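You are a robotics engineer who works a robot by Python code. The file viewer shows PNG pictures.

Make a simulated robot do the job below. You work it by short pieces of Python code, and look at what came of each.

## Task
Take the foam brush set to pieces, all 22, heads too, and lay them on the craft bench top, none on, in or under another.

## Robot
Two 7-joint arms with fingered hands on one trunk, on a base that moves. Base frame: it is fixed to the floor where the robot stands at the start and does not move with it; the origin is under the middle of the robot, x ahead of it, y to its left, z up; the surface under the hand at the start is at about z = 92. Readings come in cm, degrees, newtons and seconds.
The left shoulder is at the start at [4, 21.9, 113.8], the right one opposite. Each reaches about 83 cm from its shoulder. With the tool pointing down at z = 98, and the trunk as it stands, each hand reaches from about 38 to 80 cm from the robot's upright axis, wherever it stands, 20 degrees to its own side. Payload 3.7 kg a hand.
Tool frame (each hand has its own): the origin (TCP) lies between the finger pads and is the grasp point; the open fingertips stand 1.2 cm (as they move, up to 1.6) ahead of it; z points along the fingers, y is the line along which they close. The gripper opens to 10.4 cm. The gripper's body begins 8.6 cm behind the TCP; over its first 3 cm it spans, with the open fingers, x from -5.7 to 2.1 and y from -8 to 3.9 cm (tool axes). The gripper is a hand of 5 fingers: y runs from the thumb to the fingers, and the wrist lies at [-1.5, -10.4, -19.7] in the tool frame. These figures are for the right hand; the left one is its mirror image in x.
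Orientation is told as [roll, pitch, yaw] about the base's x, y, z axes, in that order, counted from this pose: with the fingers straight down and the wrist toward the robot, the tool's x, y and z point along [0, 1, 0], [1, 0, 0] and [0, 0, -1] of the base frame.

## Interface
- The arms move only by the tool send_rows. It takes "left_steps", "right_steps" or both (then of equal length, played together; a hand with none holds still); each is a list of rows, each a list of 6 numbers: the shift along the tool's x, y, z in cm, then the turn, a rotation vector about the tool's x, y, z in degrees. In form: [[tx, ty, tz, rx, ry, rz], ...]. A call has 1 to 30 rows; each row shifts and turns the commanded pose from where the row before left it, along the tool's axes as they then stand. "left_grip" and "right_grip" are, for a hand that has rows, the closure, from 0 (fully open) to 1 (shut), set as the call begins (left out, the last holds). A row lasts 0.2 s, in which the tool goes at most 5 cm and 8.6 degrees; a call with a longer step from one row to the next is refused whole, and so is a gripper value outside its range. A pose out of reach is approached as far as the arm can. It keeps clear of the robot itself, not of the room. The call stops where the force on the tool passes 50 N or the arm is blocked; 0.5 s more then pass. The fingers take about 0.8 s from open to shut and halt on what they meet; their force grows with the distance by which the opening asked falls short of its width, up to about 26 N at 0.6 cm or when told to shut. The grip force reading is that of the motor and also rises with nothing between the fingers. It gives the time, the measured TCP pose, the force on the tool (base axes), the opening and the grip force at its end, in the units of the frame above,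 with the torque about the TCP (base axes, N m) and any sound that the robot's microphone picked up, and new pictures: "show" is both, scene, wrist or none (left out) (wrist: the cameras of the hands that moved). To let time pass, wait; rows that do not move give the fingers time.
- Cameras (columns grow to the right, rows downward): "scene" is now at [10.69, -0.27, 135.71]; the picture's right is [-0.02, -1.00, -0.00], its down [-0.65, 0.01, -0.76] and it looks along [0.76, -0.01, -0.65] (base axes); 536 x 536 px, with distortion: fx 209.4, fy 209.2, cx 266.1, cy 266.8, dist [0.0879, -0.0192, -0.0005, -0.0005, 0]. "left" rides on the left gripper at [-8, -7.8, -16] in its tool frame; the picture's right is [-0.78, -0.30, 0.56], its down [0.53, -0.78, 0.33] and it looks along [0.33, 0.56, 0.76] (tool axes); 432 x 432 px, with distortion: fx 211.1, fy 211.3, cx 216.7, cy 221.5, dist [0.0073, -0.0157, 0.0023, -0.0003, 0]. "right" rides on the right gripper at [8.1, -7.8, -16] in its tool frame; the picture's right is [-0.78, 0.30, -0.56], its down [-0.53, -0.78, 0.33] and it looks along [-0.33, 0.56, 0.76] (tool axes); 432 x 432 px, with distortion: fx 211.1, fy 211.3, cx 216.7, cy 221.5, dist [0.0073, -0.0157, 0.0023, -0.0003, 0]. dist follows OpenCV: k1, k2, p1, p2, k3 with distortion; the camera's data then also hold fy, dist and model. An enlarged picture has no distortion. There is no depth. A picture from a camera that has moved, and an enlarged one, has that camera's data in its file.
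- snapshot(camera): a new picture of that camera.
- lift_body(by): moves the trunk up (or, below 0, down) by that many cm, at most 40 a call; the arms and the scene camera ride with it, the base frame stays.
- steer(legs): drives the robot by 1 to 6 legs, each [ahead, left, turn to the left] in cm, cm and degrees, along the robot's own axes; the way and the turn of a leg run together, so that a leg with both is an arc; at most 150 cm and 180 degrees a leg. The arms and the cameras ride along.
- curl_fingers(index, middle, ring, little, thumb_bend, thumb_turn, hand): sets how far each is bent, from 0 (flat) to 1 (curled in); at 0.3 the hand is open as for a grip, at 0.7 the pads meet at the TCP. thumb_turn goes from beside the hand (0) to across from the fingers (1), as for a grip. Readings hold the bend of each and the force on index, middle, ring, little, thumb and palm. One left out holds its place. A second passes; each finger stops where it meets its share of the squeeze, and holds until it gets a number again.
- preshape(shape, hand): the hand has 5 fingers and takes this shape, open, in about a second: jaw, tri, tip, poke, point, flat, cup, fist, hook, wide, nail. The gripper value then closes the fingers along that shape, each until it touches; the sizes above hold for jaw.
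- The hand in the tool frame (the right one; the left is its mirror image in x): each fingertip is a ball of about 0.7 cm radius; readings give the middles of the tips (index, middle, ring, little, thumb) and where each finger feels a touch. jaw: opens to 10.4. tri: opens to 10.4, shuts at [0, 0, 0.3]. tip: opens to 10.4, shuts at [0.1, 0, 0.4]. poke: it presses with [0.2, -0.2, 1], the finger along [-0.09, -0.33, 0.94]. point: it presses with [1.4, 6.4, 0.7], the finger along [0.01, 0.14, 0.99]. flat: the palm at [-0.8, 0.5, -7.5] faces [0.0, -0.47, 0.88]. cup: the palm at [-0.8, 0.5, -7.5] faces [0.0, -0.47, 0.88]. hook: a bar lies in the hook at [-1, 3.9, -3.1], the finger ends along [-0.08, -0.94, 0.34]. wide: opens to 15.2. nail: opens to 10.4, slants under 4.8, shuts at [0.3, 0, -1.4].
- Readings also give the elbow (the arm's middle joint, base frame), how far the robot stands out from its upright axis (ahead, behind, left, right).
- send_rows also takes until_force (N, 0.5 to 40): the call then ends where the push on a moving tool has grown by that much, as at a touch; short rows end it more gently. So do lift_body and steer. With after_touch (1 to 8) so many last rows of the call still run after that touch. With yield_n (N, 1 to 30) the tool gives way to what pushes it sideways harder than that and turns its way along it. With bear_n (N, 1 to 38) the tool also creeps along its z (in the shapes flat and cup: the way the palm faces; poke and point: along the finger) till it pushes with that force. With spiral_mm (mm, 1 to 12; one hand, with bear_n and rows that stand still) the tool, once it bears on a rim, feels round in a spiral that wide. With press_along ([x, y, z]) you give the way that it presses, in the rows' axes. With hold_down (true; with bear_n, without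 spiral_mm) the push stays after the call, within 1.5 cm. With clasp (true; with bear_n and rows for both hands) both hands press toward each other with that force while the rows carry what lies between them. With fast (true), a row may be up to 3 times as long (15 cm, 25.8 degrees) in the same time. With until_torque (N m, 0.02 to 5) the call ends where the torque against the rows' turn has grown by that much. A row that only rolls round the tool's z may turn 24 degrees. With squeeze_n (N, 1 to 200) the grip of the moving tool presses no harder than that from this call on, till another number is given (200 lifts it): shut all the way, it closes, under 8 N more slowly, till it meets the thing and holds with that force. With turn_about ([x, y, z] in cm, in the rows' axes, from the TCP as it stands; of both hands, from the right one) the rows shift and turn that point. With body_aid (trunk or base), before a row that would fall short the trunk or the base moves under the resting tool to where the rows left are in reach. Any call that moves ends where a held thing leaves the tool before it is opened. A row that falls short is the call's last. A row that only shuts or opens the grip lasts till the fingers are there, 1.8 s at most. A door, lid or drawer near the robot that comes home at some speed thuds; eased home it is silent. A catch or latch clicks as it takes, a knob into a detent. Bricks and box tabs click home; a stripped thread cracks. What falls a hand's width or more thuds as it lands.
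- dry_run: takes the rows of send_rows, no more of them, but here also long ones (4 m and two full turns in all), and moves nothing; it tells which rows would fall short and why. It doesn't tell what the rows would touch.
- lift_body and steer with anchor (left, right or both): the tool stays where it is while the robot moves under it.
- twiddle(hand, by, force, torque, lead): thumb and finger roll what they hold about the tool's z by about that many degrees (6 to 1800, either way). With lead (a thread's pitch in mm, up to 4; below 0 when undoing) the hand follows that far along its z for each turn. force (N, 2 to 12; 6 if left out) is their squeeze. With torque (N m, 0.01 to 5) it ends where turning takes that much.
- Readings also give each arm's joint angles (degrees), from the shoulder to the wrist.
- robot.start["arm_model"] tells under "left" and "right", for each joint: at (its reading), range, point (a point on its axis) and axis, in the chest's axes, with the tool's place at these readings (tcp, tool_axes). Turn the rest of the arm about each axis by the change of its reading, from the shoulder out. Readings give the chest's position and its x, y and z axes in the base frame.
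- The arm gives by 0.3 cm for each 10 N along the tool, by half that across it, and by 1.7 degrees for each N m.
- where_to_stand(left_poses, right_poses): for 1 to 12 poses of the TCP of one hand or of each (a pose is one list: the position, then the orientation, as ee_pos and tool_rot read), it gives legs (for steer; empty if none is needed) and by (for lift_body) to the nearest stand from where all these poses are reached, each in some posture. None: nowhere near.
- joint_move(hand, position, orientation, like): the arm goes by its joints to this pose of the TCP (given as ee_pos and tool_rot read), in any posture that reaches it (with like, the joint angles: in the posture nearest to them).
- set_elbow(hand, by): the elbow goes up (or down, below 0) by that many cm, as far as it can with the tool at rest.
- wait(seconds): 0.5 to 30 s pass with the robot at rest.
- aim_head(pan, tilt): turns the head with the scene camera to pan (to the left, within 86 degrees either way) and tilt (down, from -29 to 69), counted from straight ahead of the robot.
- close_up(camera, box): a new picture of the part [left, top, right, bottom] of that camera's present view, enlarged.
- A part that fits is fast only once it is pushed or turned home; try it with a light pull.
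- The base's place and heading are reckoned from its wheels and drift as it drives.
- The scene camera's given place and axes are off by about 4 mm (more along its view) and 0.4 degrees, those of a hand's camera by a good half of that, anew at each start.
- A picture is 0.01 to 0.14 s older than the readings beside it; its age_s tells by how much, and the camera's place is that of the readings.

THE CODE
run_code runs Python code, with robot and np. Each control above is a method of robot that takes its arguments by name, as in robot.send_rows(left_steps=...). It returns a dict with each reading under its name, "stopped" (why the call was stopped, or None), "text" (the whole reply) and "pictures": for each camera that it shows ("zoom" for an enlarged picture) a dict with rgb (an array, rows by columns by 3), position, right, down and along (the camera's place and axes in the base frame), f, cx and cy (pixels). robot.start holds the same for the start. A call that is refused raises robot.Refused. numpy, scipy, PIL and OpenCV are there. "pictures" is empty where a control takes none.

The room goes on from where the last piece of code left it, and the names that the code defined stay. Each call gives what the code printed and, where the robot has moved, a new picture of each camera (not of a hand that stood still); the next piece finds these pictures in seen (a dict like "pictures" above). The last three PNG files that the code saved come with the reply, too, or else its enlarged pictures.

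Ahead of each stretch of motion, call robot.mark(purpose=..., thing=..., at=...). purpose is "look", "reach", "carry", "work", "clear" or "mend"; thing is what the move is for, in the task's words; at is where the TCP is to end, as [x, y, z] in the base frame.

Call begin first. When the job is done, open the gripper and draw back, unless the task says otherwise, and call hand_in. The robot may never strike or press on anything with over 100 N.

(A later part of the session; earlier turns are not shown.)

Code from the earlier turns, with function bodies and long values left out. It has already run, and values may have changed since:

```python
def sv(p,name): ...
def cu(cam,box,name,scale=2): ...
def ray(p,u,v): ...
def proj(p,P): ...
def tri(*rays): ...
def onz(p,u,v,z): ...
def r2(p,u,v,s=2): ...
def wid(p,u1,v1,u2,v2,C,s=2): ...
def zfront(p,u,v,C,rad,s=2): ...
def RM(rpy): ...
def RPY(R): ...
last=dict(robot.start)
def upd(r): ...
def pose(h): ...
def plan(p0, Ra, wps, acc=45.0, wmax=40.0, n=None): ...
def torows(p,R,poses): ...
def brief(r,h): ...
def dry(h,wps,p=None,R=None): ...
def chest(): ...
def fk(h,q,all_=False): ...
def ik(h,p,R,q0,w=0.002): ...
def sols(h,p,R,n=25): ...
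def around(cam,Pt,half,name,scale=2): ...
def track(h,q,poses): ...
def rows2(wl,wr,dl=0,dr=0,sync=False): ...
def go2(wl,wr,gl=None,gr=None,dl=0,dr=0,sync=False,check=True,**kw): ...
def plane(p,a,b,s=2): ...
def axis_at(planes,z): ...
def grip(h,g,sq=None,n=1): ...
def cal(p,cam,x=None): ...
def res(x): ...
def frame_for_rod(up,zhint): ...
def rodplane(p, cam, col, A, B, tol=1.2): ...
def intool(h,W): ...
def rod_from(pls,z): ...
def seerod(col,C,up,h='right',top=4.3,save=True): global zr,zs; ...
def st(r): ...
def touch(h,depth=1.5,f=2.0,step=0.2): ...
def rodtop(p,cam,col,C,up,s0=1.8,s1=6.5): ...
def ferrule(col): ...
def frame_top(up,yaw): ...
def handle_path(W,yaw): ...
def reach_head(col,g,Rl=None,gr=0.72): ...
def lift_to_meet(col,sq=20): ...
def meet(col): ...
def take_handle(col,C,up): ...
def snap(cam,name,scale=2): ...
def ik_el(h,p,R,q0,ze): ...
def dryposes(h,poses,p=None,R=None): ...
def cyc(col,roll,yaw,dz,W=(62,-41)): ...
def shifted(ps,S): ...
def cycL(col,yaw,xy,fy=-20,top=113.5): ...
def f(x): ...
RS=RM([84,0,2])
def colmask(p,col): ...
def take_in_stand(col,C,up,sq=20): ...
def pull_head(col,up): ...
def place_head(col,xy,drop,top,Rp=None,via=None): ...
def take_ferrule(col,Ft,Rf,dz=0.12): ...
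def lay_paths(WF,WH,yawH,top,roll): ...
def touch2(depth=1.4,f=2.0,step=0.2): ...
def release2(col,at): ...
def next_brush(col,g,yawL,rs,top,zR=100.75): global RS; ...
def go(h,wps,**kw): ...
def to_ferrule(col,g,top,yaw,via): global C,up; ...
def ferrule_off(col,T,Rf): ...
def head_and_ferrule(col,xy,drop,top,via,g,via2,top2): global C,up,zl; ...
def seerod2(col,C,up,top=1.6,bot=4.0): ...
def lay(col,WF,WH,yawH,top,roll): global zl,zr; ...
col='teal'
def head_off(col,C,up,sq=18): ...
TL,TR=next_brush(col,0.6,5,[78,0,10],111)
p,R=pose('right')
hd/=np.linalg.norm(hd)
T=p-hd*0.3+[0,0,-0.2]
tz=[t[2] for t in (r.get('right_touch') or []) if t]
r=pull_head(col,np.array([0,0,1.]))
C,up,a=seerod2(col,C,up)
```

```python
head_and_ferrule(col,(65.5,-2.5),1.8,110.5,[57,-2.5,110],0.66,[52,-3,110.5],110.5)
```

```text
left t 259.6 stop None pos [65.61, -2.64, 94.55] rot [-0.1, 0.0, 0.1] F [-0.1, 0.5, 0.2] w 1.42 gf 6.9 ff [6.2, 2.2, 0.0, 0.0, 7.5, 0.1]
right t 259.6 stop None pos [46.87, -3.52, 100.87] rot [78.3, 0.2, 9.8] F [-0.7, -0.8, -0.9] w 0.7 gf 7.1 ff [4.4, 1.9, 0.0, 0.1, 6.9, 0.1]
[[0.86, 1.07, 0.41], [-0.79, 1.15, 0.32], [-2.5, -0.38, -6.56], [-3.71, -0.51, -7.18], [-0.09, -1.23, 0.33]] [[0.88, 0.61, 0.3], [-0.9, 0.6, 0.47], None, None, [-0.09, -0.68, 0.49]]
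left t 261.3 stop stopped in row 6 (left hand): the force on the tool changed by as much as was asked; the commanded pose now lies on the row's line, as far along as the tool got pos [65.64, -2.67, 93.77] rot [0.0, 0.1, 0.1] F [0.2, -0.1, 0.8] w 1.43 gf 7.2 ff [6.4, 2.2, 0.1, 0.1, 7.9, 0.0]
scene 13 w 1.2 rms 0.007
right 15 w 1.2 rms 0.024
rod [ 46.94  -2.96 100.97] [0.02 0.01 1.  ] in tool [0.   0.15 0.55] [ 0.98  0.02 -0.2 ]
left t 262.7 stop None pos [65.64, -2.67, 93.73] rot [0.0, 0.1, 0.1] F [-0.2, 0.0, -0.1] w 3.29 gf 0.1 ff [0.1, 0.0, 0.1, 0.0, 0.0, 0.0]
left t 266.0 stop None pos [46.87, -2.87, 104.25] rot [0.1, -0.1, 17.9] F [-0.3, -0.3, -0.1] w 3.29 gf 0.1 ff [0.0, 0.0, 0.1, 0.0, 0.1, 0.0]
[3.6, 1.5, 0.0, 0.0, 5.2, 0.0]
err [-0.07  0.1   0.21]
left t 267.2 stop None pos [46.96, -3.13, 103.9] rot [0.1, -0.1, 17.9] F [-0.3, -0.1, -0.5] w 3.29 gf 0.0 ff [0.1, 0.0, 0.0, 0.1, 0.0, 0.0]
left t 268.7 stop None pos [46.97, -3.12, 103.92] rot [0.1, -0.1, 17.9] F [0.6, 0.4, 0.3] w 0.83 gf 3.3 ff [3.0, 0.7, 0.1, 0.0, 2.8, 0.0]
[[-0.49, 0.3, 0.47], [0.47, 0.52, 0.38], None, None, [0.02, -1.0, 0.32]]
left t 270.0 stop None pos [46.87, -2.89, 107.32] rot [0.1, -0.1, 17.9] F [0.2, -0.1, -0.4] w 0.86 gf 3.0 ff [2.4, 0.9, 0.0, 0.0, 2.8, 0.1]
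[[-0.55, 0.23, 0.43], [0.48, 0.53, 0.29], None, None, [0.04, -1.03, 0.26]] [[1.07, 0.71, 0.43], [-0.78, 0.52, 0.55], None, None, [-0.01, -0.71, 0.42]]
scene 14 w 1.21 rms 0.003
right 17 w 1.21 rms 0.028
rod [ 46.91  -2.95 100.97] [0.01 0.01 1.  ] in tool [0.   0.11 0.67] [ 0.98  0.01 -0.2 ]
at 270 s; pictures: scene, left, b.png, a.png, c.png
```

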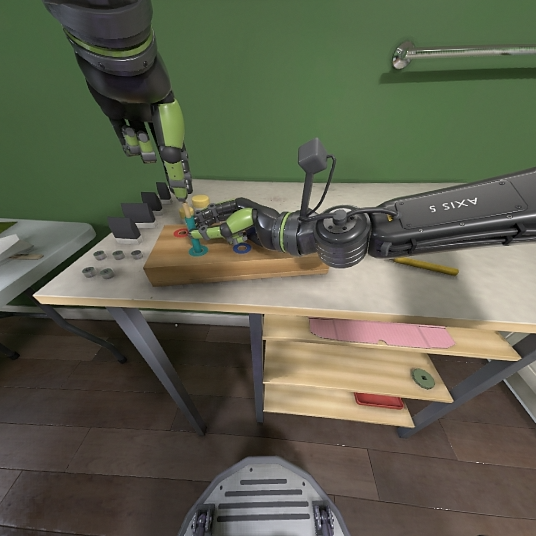

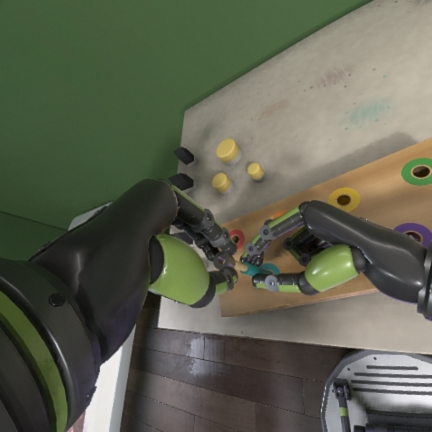

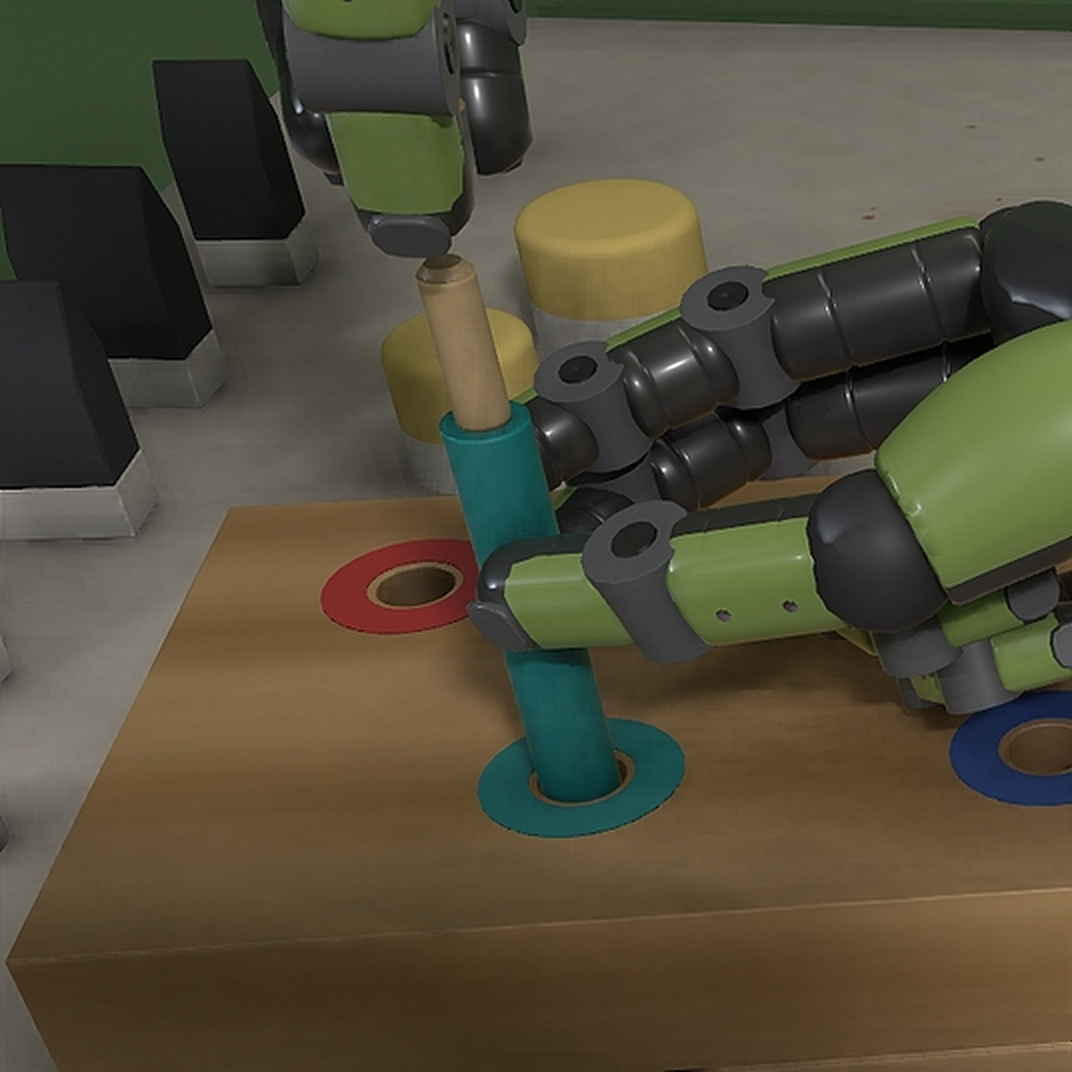

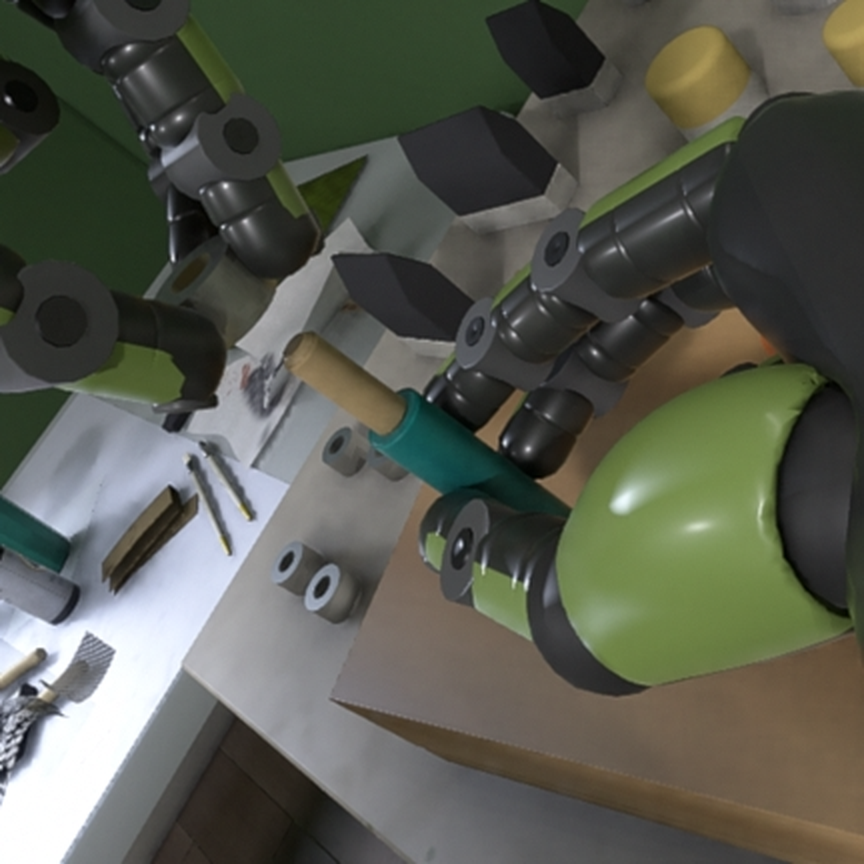

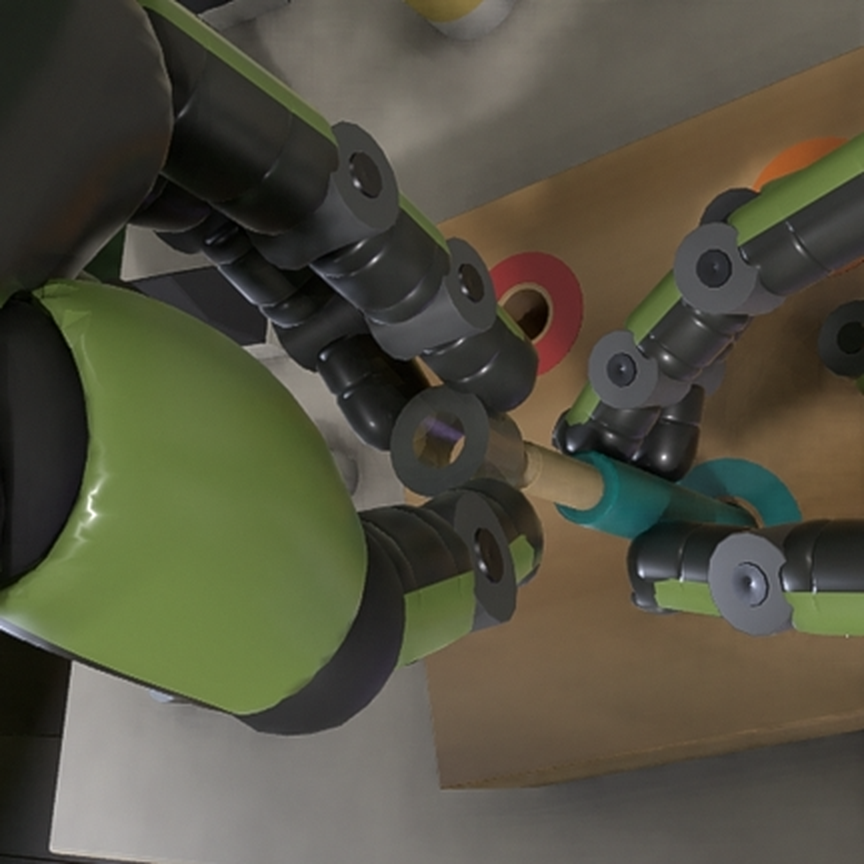

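```python
import inspect
s=snap('scene','s.png')
p,R=pose('right');print(p,RPY(R) if 'RPY' in globals() else '')
z=around('right',p,70,'a.png')
z=around('left',pose('left')[0],90,'b.png')
print(last['text'])
```

```text
[ 46.91  -3.62 100.94] [78.3  0.2  9.8]
clock: 270.0
left_ee_pos: [46.87, -2.89, 107.32]
left_tool_rot: [0.1, -0.1, 17.9]
left_ft_force: [0.2, -0.1, -0.4]
left_wrist_torque: [-0.02, 0.0, 0.01]
left_grip_width: 0.86
left_gripper_force: 3.0
left_shape: tri
left_bend: [0.69, 0.69, 0.98, 0.99, 0.63, 1.0]
left_finger forces: [2.4, 0.9, 0.0, 0.0, 2.8, 0.1]
left_fingertips: [[-0.92, 0.57, 0.45], [0.85, 0.84, 0.31], [2.47, -0.75, -6.02], [3.73, -0.7, -6.64], [-0.01, -1.64, 0.31]]
left_touch: [[-0.55, 0.23, 0.43], [0.48, 0.53, 0.29], -, -, [0.04, -1.03, 0.26]]
left_joint angles: [143.4, 30.0, -95.6, 99.9, 101.7, -100.8, 83.5]
left_elbow: [27.12, 21.94, 119.15]
right_ee_pos: [46.91, -3.62, 100.94]
right_tool_rot: [78.3, 0.2, 9.8]
right_ft_force: [-0.9, -0.2, 0.3]
right_wrist_torque: [-0.02, 0.02, 0.01]
right_grip_width: 0.77
right_gripper_force: 5.0
right_shape: tri
right_bend: [0.66, 0.68, 1.0, 1.0, 0.66, 1.0]
right_finger forces: [3.2, 1.3, 0.0, 0.1, 4.8, 0.1]
right_fingertips: [[0.98, 1.14, 0.46], [-0.81, 1.09, 0.26], [-2.46, -0.54, -6.42], [-3.76, -0.52, -7.0], [0.01, -1.27, 0.3]]
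right_touch: [[1.07, 0.71, 0.43], [-0.78, 0.52, 0.55], -, -, [-0.01, -0.71, 0.42]]
right_joint angles: [-56.0, 146.2, 66.4, 122.8, 0.5, -18.4, -161.1]
right_elbow: [33.27, -52.18, 111.57]
left joints allow a turn about the tool's z of: [150.0, -80.0]
trunk travel left (down, up): [-20.4, 26.8]
robot x, y, heading: [6.02, -13.71, -0.1]
stands out: [46.8, 43.5, 42.4, 45.2]
chest position: [6.02, -14.03, 96.43]
chest axes: [[1.0, -0.0027, -0.0009], [0.0027, 1.0, 0.0], [0.0009, 0.0, 1.0]]
head pan, tilt: [-1.0, 40.4]
at 270 s; pictures: s.png, a.png, b.png
```

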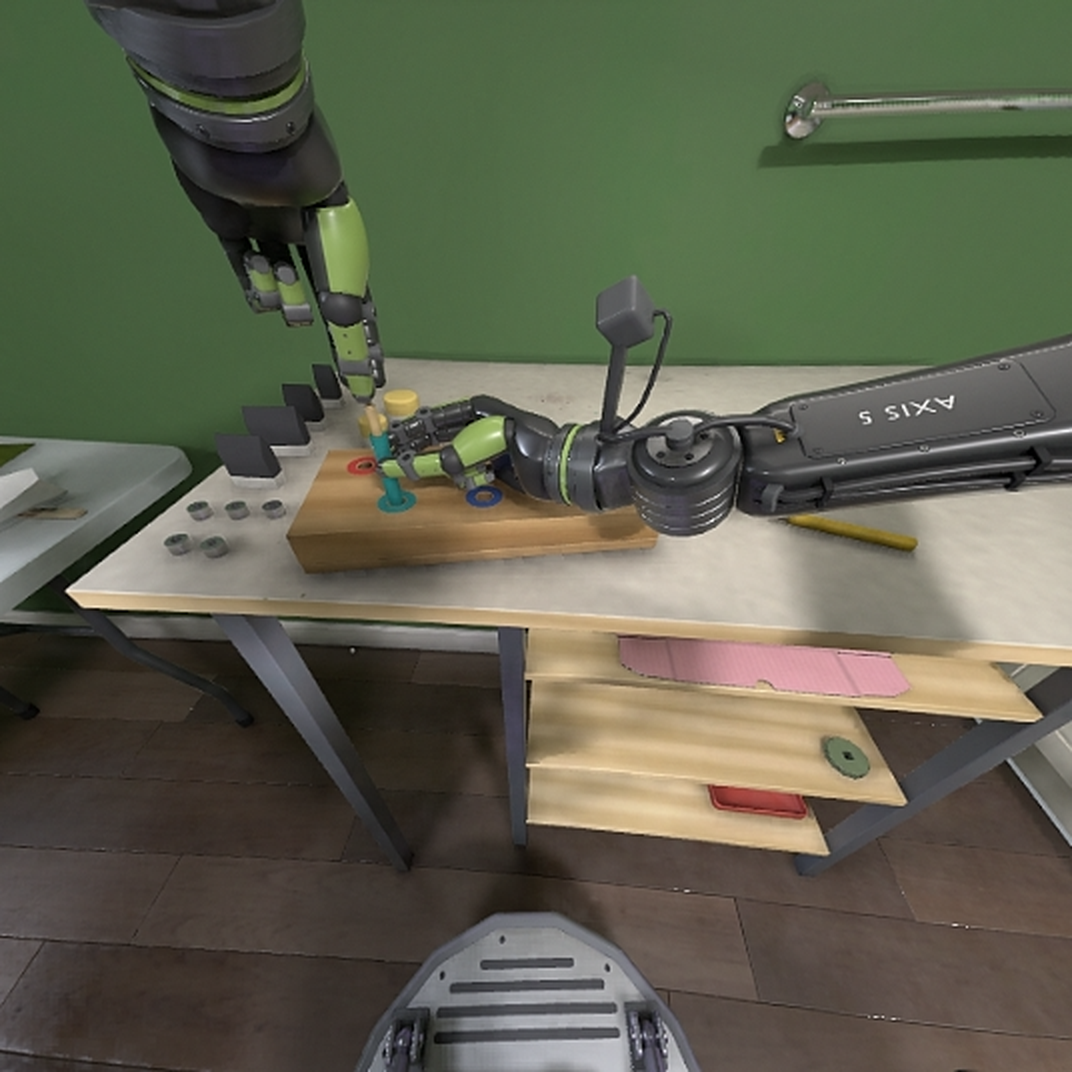

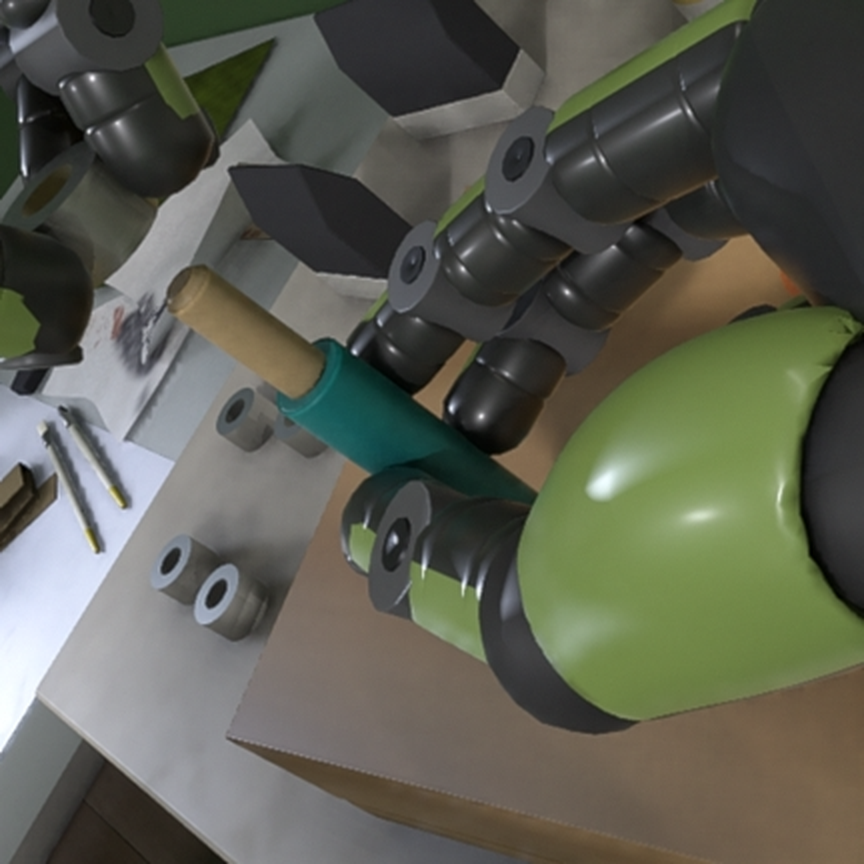

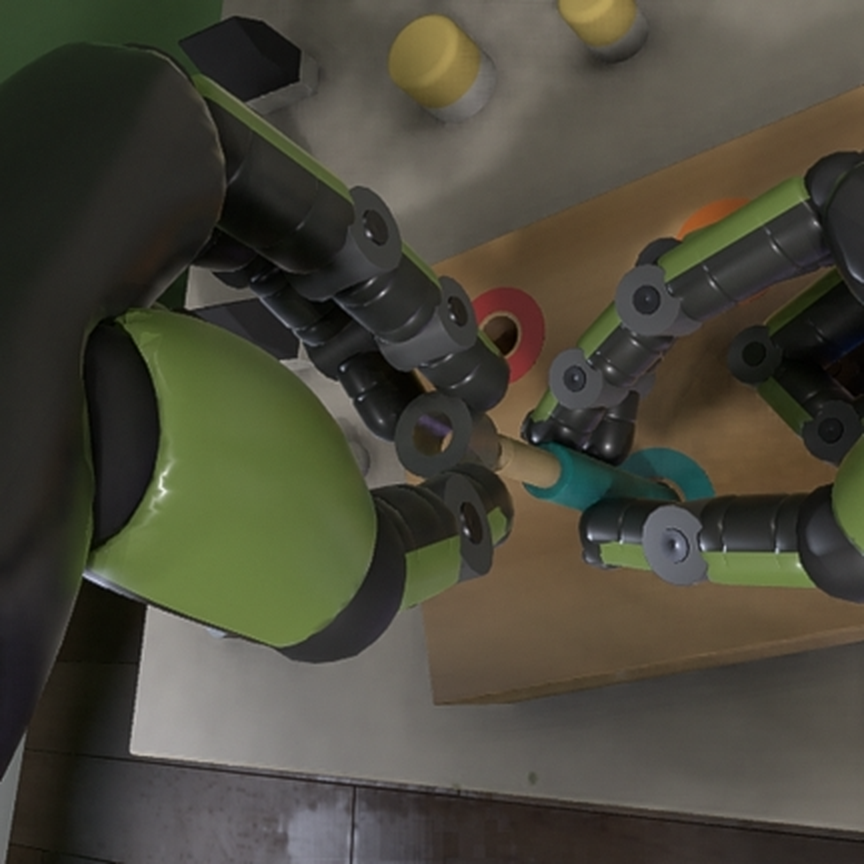

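```python
robot.mark(purpose='reach',thing='handle of the teal brush',at=[46.85,-3.3,101.0])
p,R=pose('right')
r=grip('right',0.8)
C,up,a=seerod2('teal',C,up)
print(r['right_ft_force'])
```

```text
right t 271.3 stop None pos [46.91, -3.62, 100.95] rot [78.3, 0.2, 9.8] F [-0.6, 0.5, 0.5] w 2.09 gf 0.0 ff [0.0, 0.0, 0.0, 0.4, 0.0, 0.1]
scene 13 w 1.21 rms 0.009
right 23 w 1.14 rms 0.01
rod [ 46.99  -2.99 100.97] [-0. -0.  1.] in tool [0.   0.18 0.62] [ 0.98 -0.01 -0.21]
[-0.6, 0.5, 0.5]
at 272 s; pictures: scene, right, b.png, a.png
```

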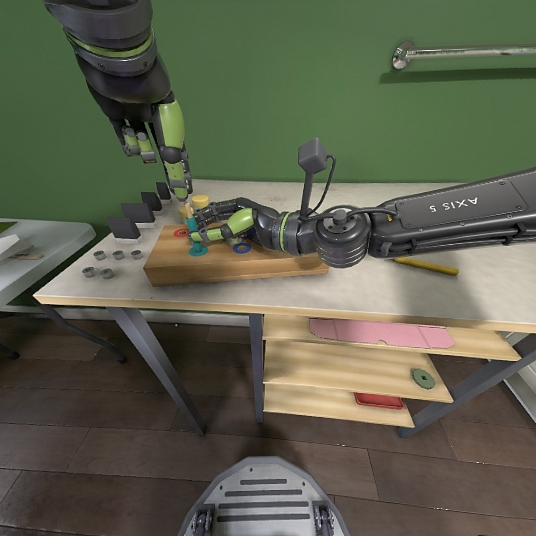

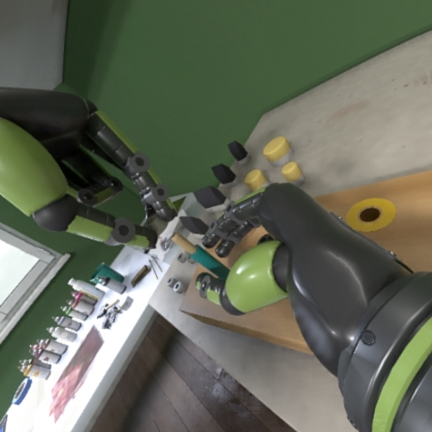

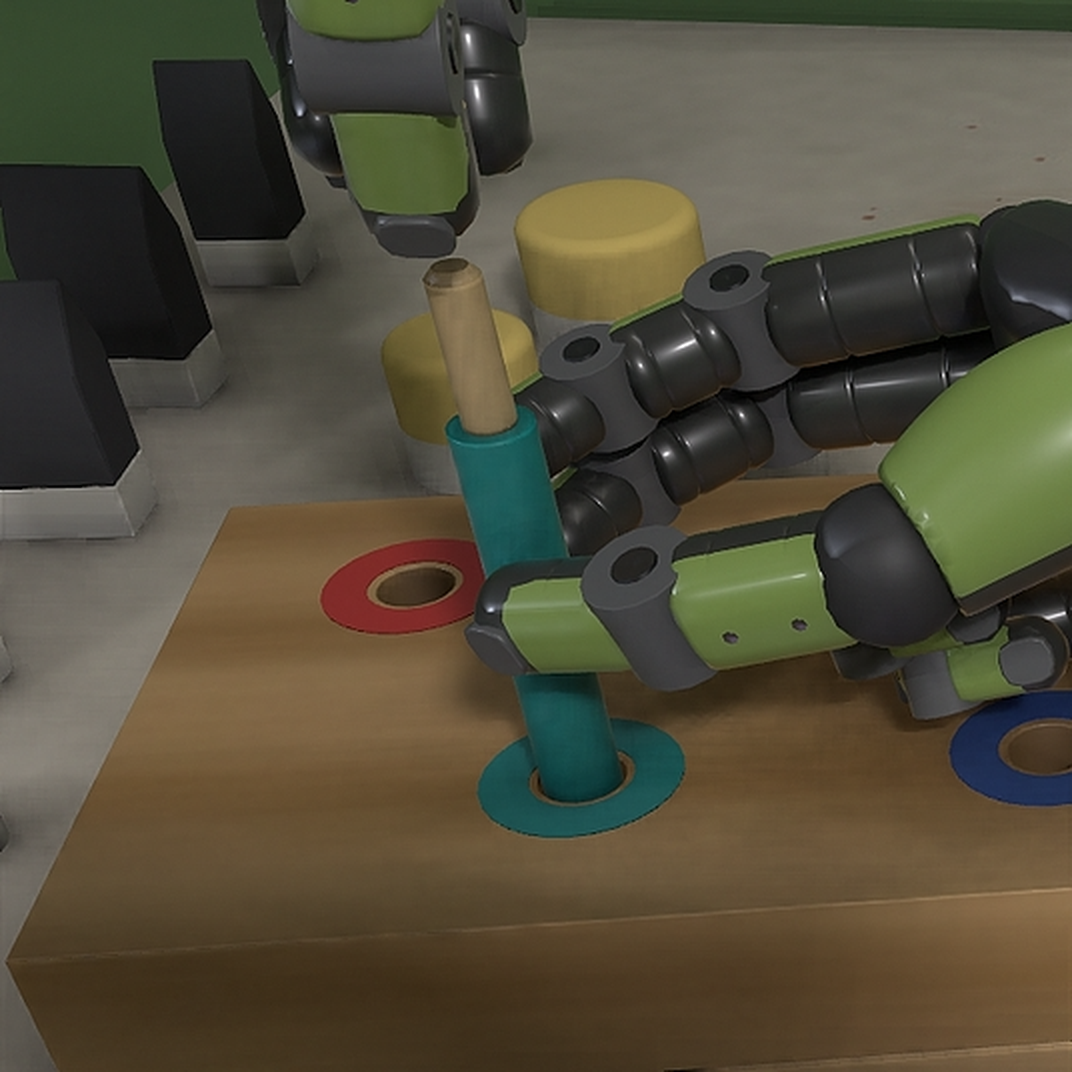

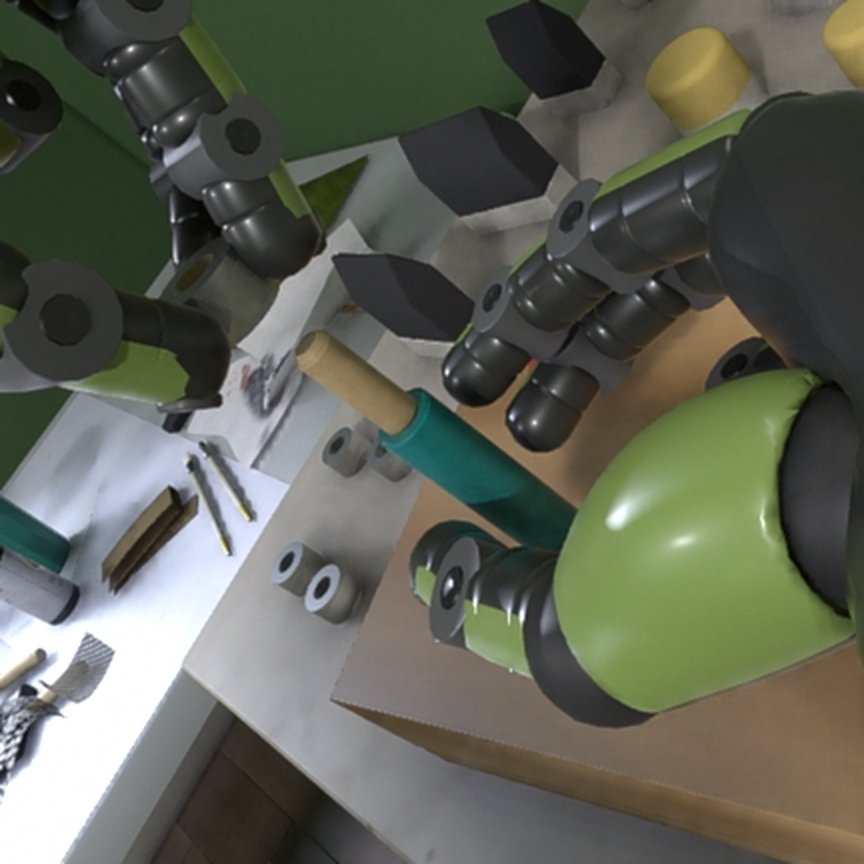

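```python
p,R=pose('right')
hd=R[:,2]*[1,1,0];hd/=np.linalg.norm(hd)
T=np.r_[C[:2],p[2]+0.3]-0.22*hd
print(T,RPY(RS))
r=go('right',[(T,RM([79.5,0,10]),4,0)])
C,up,a=seerod2('teal',C,up)
if a is not None and 0.08<a[2]<0.4:
    r=upd(robot.send_rows(right_steps=[[0.]*6]*2,right_grip=1.0,squeeze_n=7));st(r)
    C,up,a=seerod2('teal',C,up)
```

```text
[ 47.02  -3.21 101.25] [78.  0. 10.]
right t 272.4 stop None pos [47.12, -3.11, 101.11] rot [79.5, -0.1, 9.8] F [0.4, -0.3, 0.4] w 2.05 gf 0.0 ff [0.1, 0.0, 0.0, 0.0, 0.0, 0.0]
scene 13 w 1.19 rms 0.008
right 15 w 1.16 rms 0.01
rod [ 46.97  -3.03 100.97] [ 0.   -0.01  1.  ] in tool [ 0.   -0.14  0.11] [ 0.98  0.   -0.19]
t 274.6 None | L [46.91, -2.87, 107.3] [-0.09, 0.17, -0.06] [2.7, 0.9, 0.0, 0.0, 3.1, 0.0] | R [47.03, -3.19, 101.16] [0.18, 0.01, 0.1] 0.79 [3.0, 3.9, 0.1, 0.0, 6.4, 0.0]
   Rtips [[0.85, 0.88, 0.49], [-0.91, 0.97, 0.41], [0.07, -1.37, 0.22]] touch [[0.83, 0.38, 0.11], [-0.87, 0.53, 0.29], None, None, [0.04, -0.83, 0.1]] []
scene 13 w 1.18 rms 0.006
right 13 w 1.26 rms 0.024
rod [ 46.78  -3.24 100.97] [ 0.08 -0.    1.  ] in tool [ 0.   -0.24 -0.01] [ 0.98  0.08 -0.2 ]
tilt taken from the hole [ 0.01 -0.03  1.  ]
at 275 s; pictures: scene, right, b.png, a.png
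```

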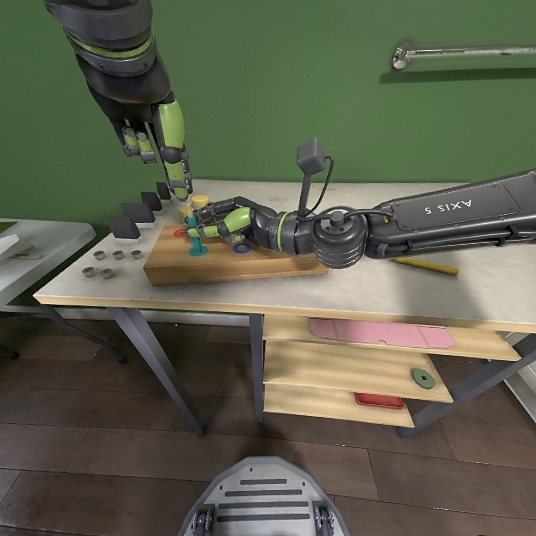

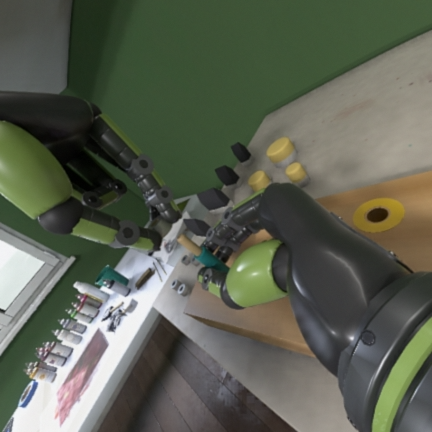

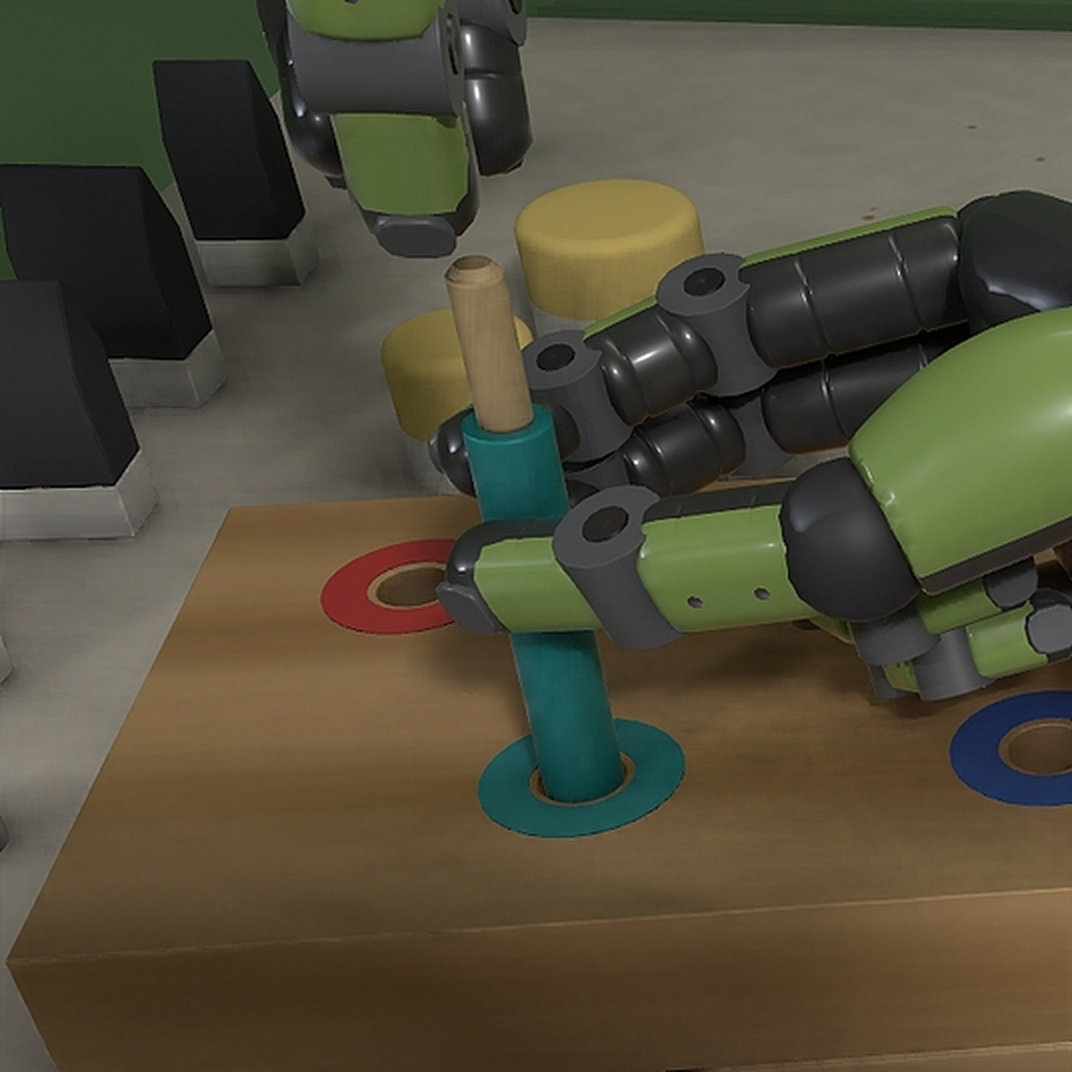

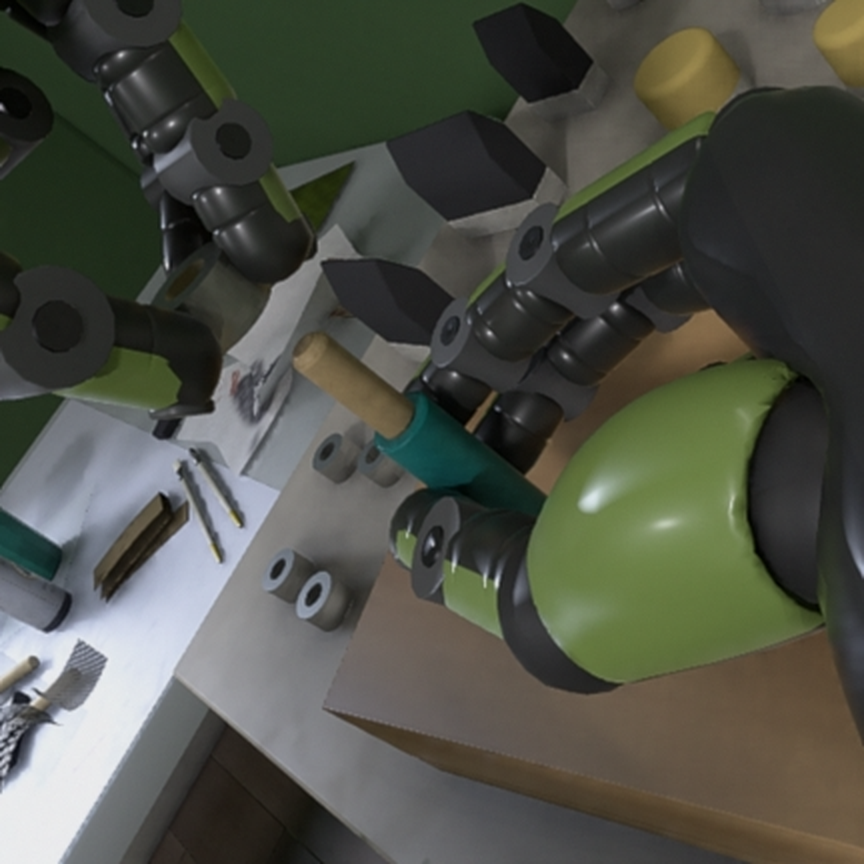

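```python
p,R=pose('right')
d=R.T@(-0.17*hd)
r=upd(robot.send_rows(right_steps=[[0.]*6,list(d/2)+[0,0,0],list(d/2)+[0,0,0]],right_grip=0.83));brief(r,'right')
C,up,a=seerod2('teal',C,up)
if a is not None and 0.24<a[2]<0.45:
    r=upd(robot.send_rows(right_steps=[[0.]*6]*2,right_grip=1.0,squeeze_n=7));st(r)
    C,up,a=seerod2('teal',C,up)
```

```text
right t 276.3 stop None pos [47.05, -3.24, 101.02] rot [79.5, 0.0, 9.8] F [0.3, -0.7, 0.2] w 1.65 gf 0.0 ff [0.0, 0.0, 0.0, 0.0, 0.0, 0.0]
scene 13 w 1.18 rms 0.01
right 14 w 1.15 rms 0.015
rod [ 46.94  -3.02 100.97] [-0.   -0.01  1.  ] in tool [ 0.   -0.07  0.24] [ 0.98 -0.01 -0.2 ]
at 276 s; pictures: scene, right, b.png, a.png
```

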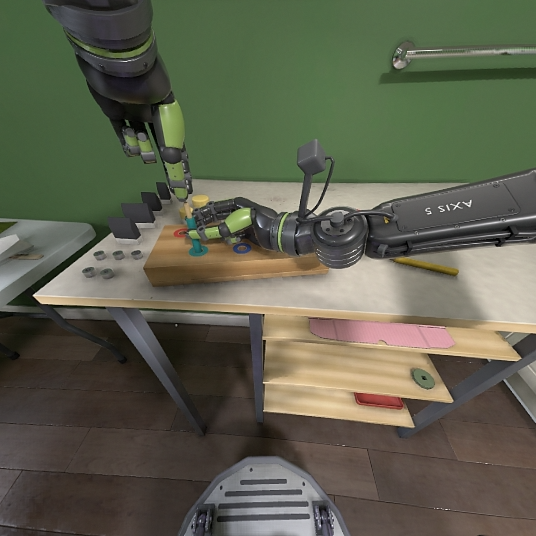

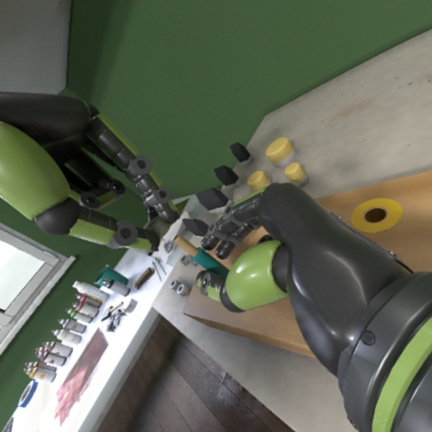

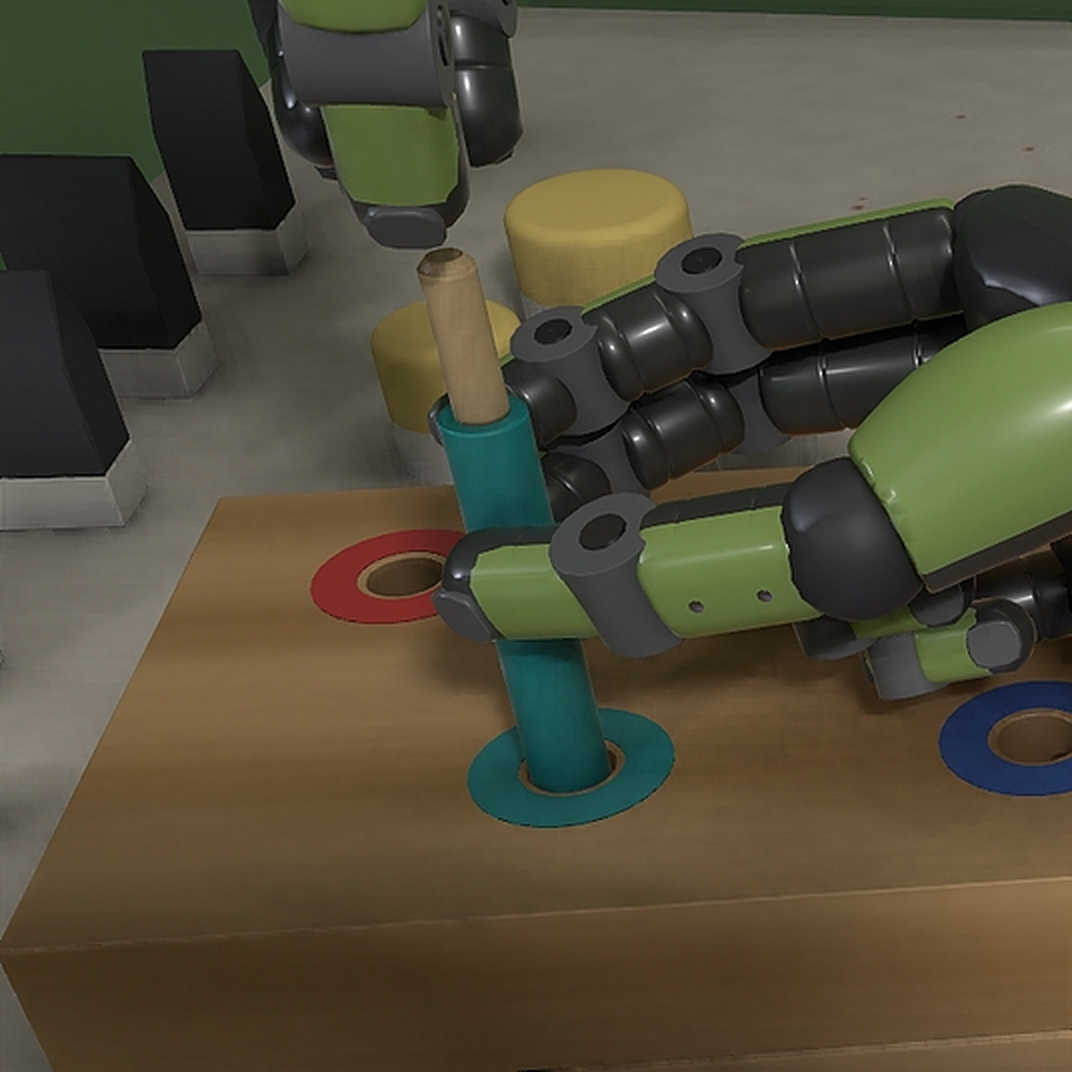

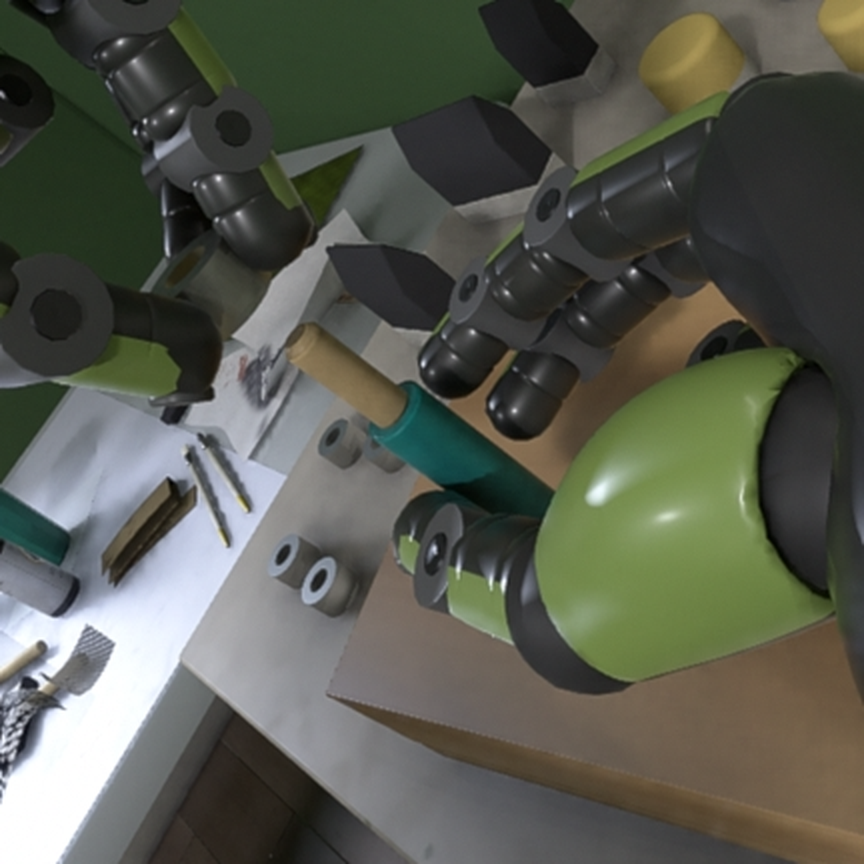

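```python
p,R=pose('right')
d=R.T@(-0.1*hd+np.array([0,0,0.05]))
r=upd(robot.send_rows(right_steps=[list(d)+[0,0,0]]));brief(r,'right')
C,up,a=seerod2('teal',C,up)
if a is not None and 0.22<a[2]<0.47:
    r=upd(robot.send_rows(right_steps=[[0.]*6]*2,right_grip=1.0,squeeze_n=7));st(r)
    C,up,a=seerod2('teal',C,up)
```

```text
right t 276.8 stop None pos [47.13, -3.38, 101.08] rot [79.6, 0.0, 9.8] F [-0.3, 0.1, 0.0] w 1.65 gf 0.0 ff [0.0, 0.0, 0.0, 0.1, 0.0, 0.1]
scene 14 w 1.2 rms 0.01
right 13 w 1.19 rms 0.011
rod [ 46.9   -3.02 100.97] [ 0.01 -0.01  1.  ] in tool [ 0.   -0.17  0.4 ] [ 0.98  0.01 -0.19]
t 278.1 None | L [46.92, -2.87, 107.29] [0.16, 0.13, 0.07] [2.6, 0.9, 0.0, 0.0, 3.0, 0.1] | R [47.12, -3.38, 101.07] [0.1, 0.01, 0.16] 0.87 [3.3, 3.5, 0.0, 0.0, 6.7, 0.1]
   Rtips [[0.81, 1.1, 0.44], [-0.92, 1.08, 0.36], [0.01, -1.18, 0.33]] touch [[0.8, 0.61, 0.36], [-0.79, 0.65, 0.39], None, None, [-0.03, -0.7, 0.32]] []
scene 13 w 1.17 rms 0.005
right 14 w 1.22 rms 0.019
rod [ 47.03  -3.01 100.97] [0.09 0.02 1.  ] in tool [ 0.   -0.02  0.39] [ 0.98  0.09 -0.18]
tilt taken from the hole [0.04 0.01 1.  ]
at 278 s; pictures: scene, right, b.png, a.png
```

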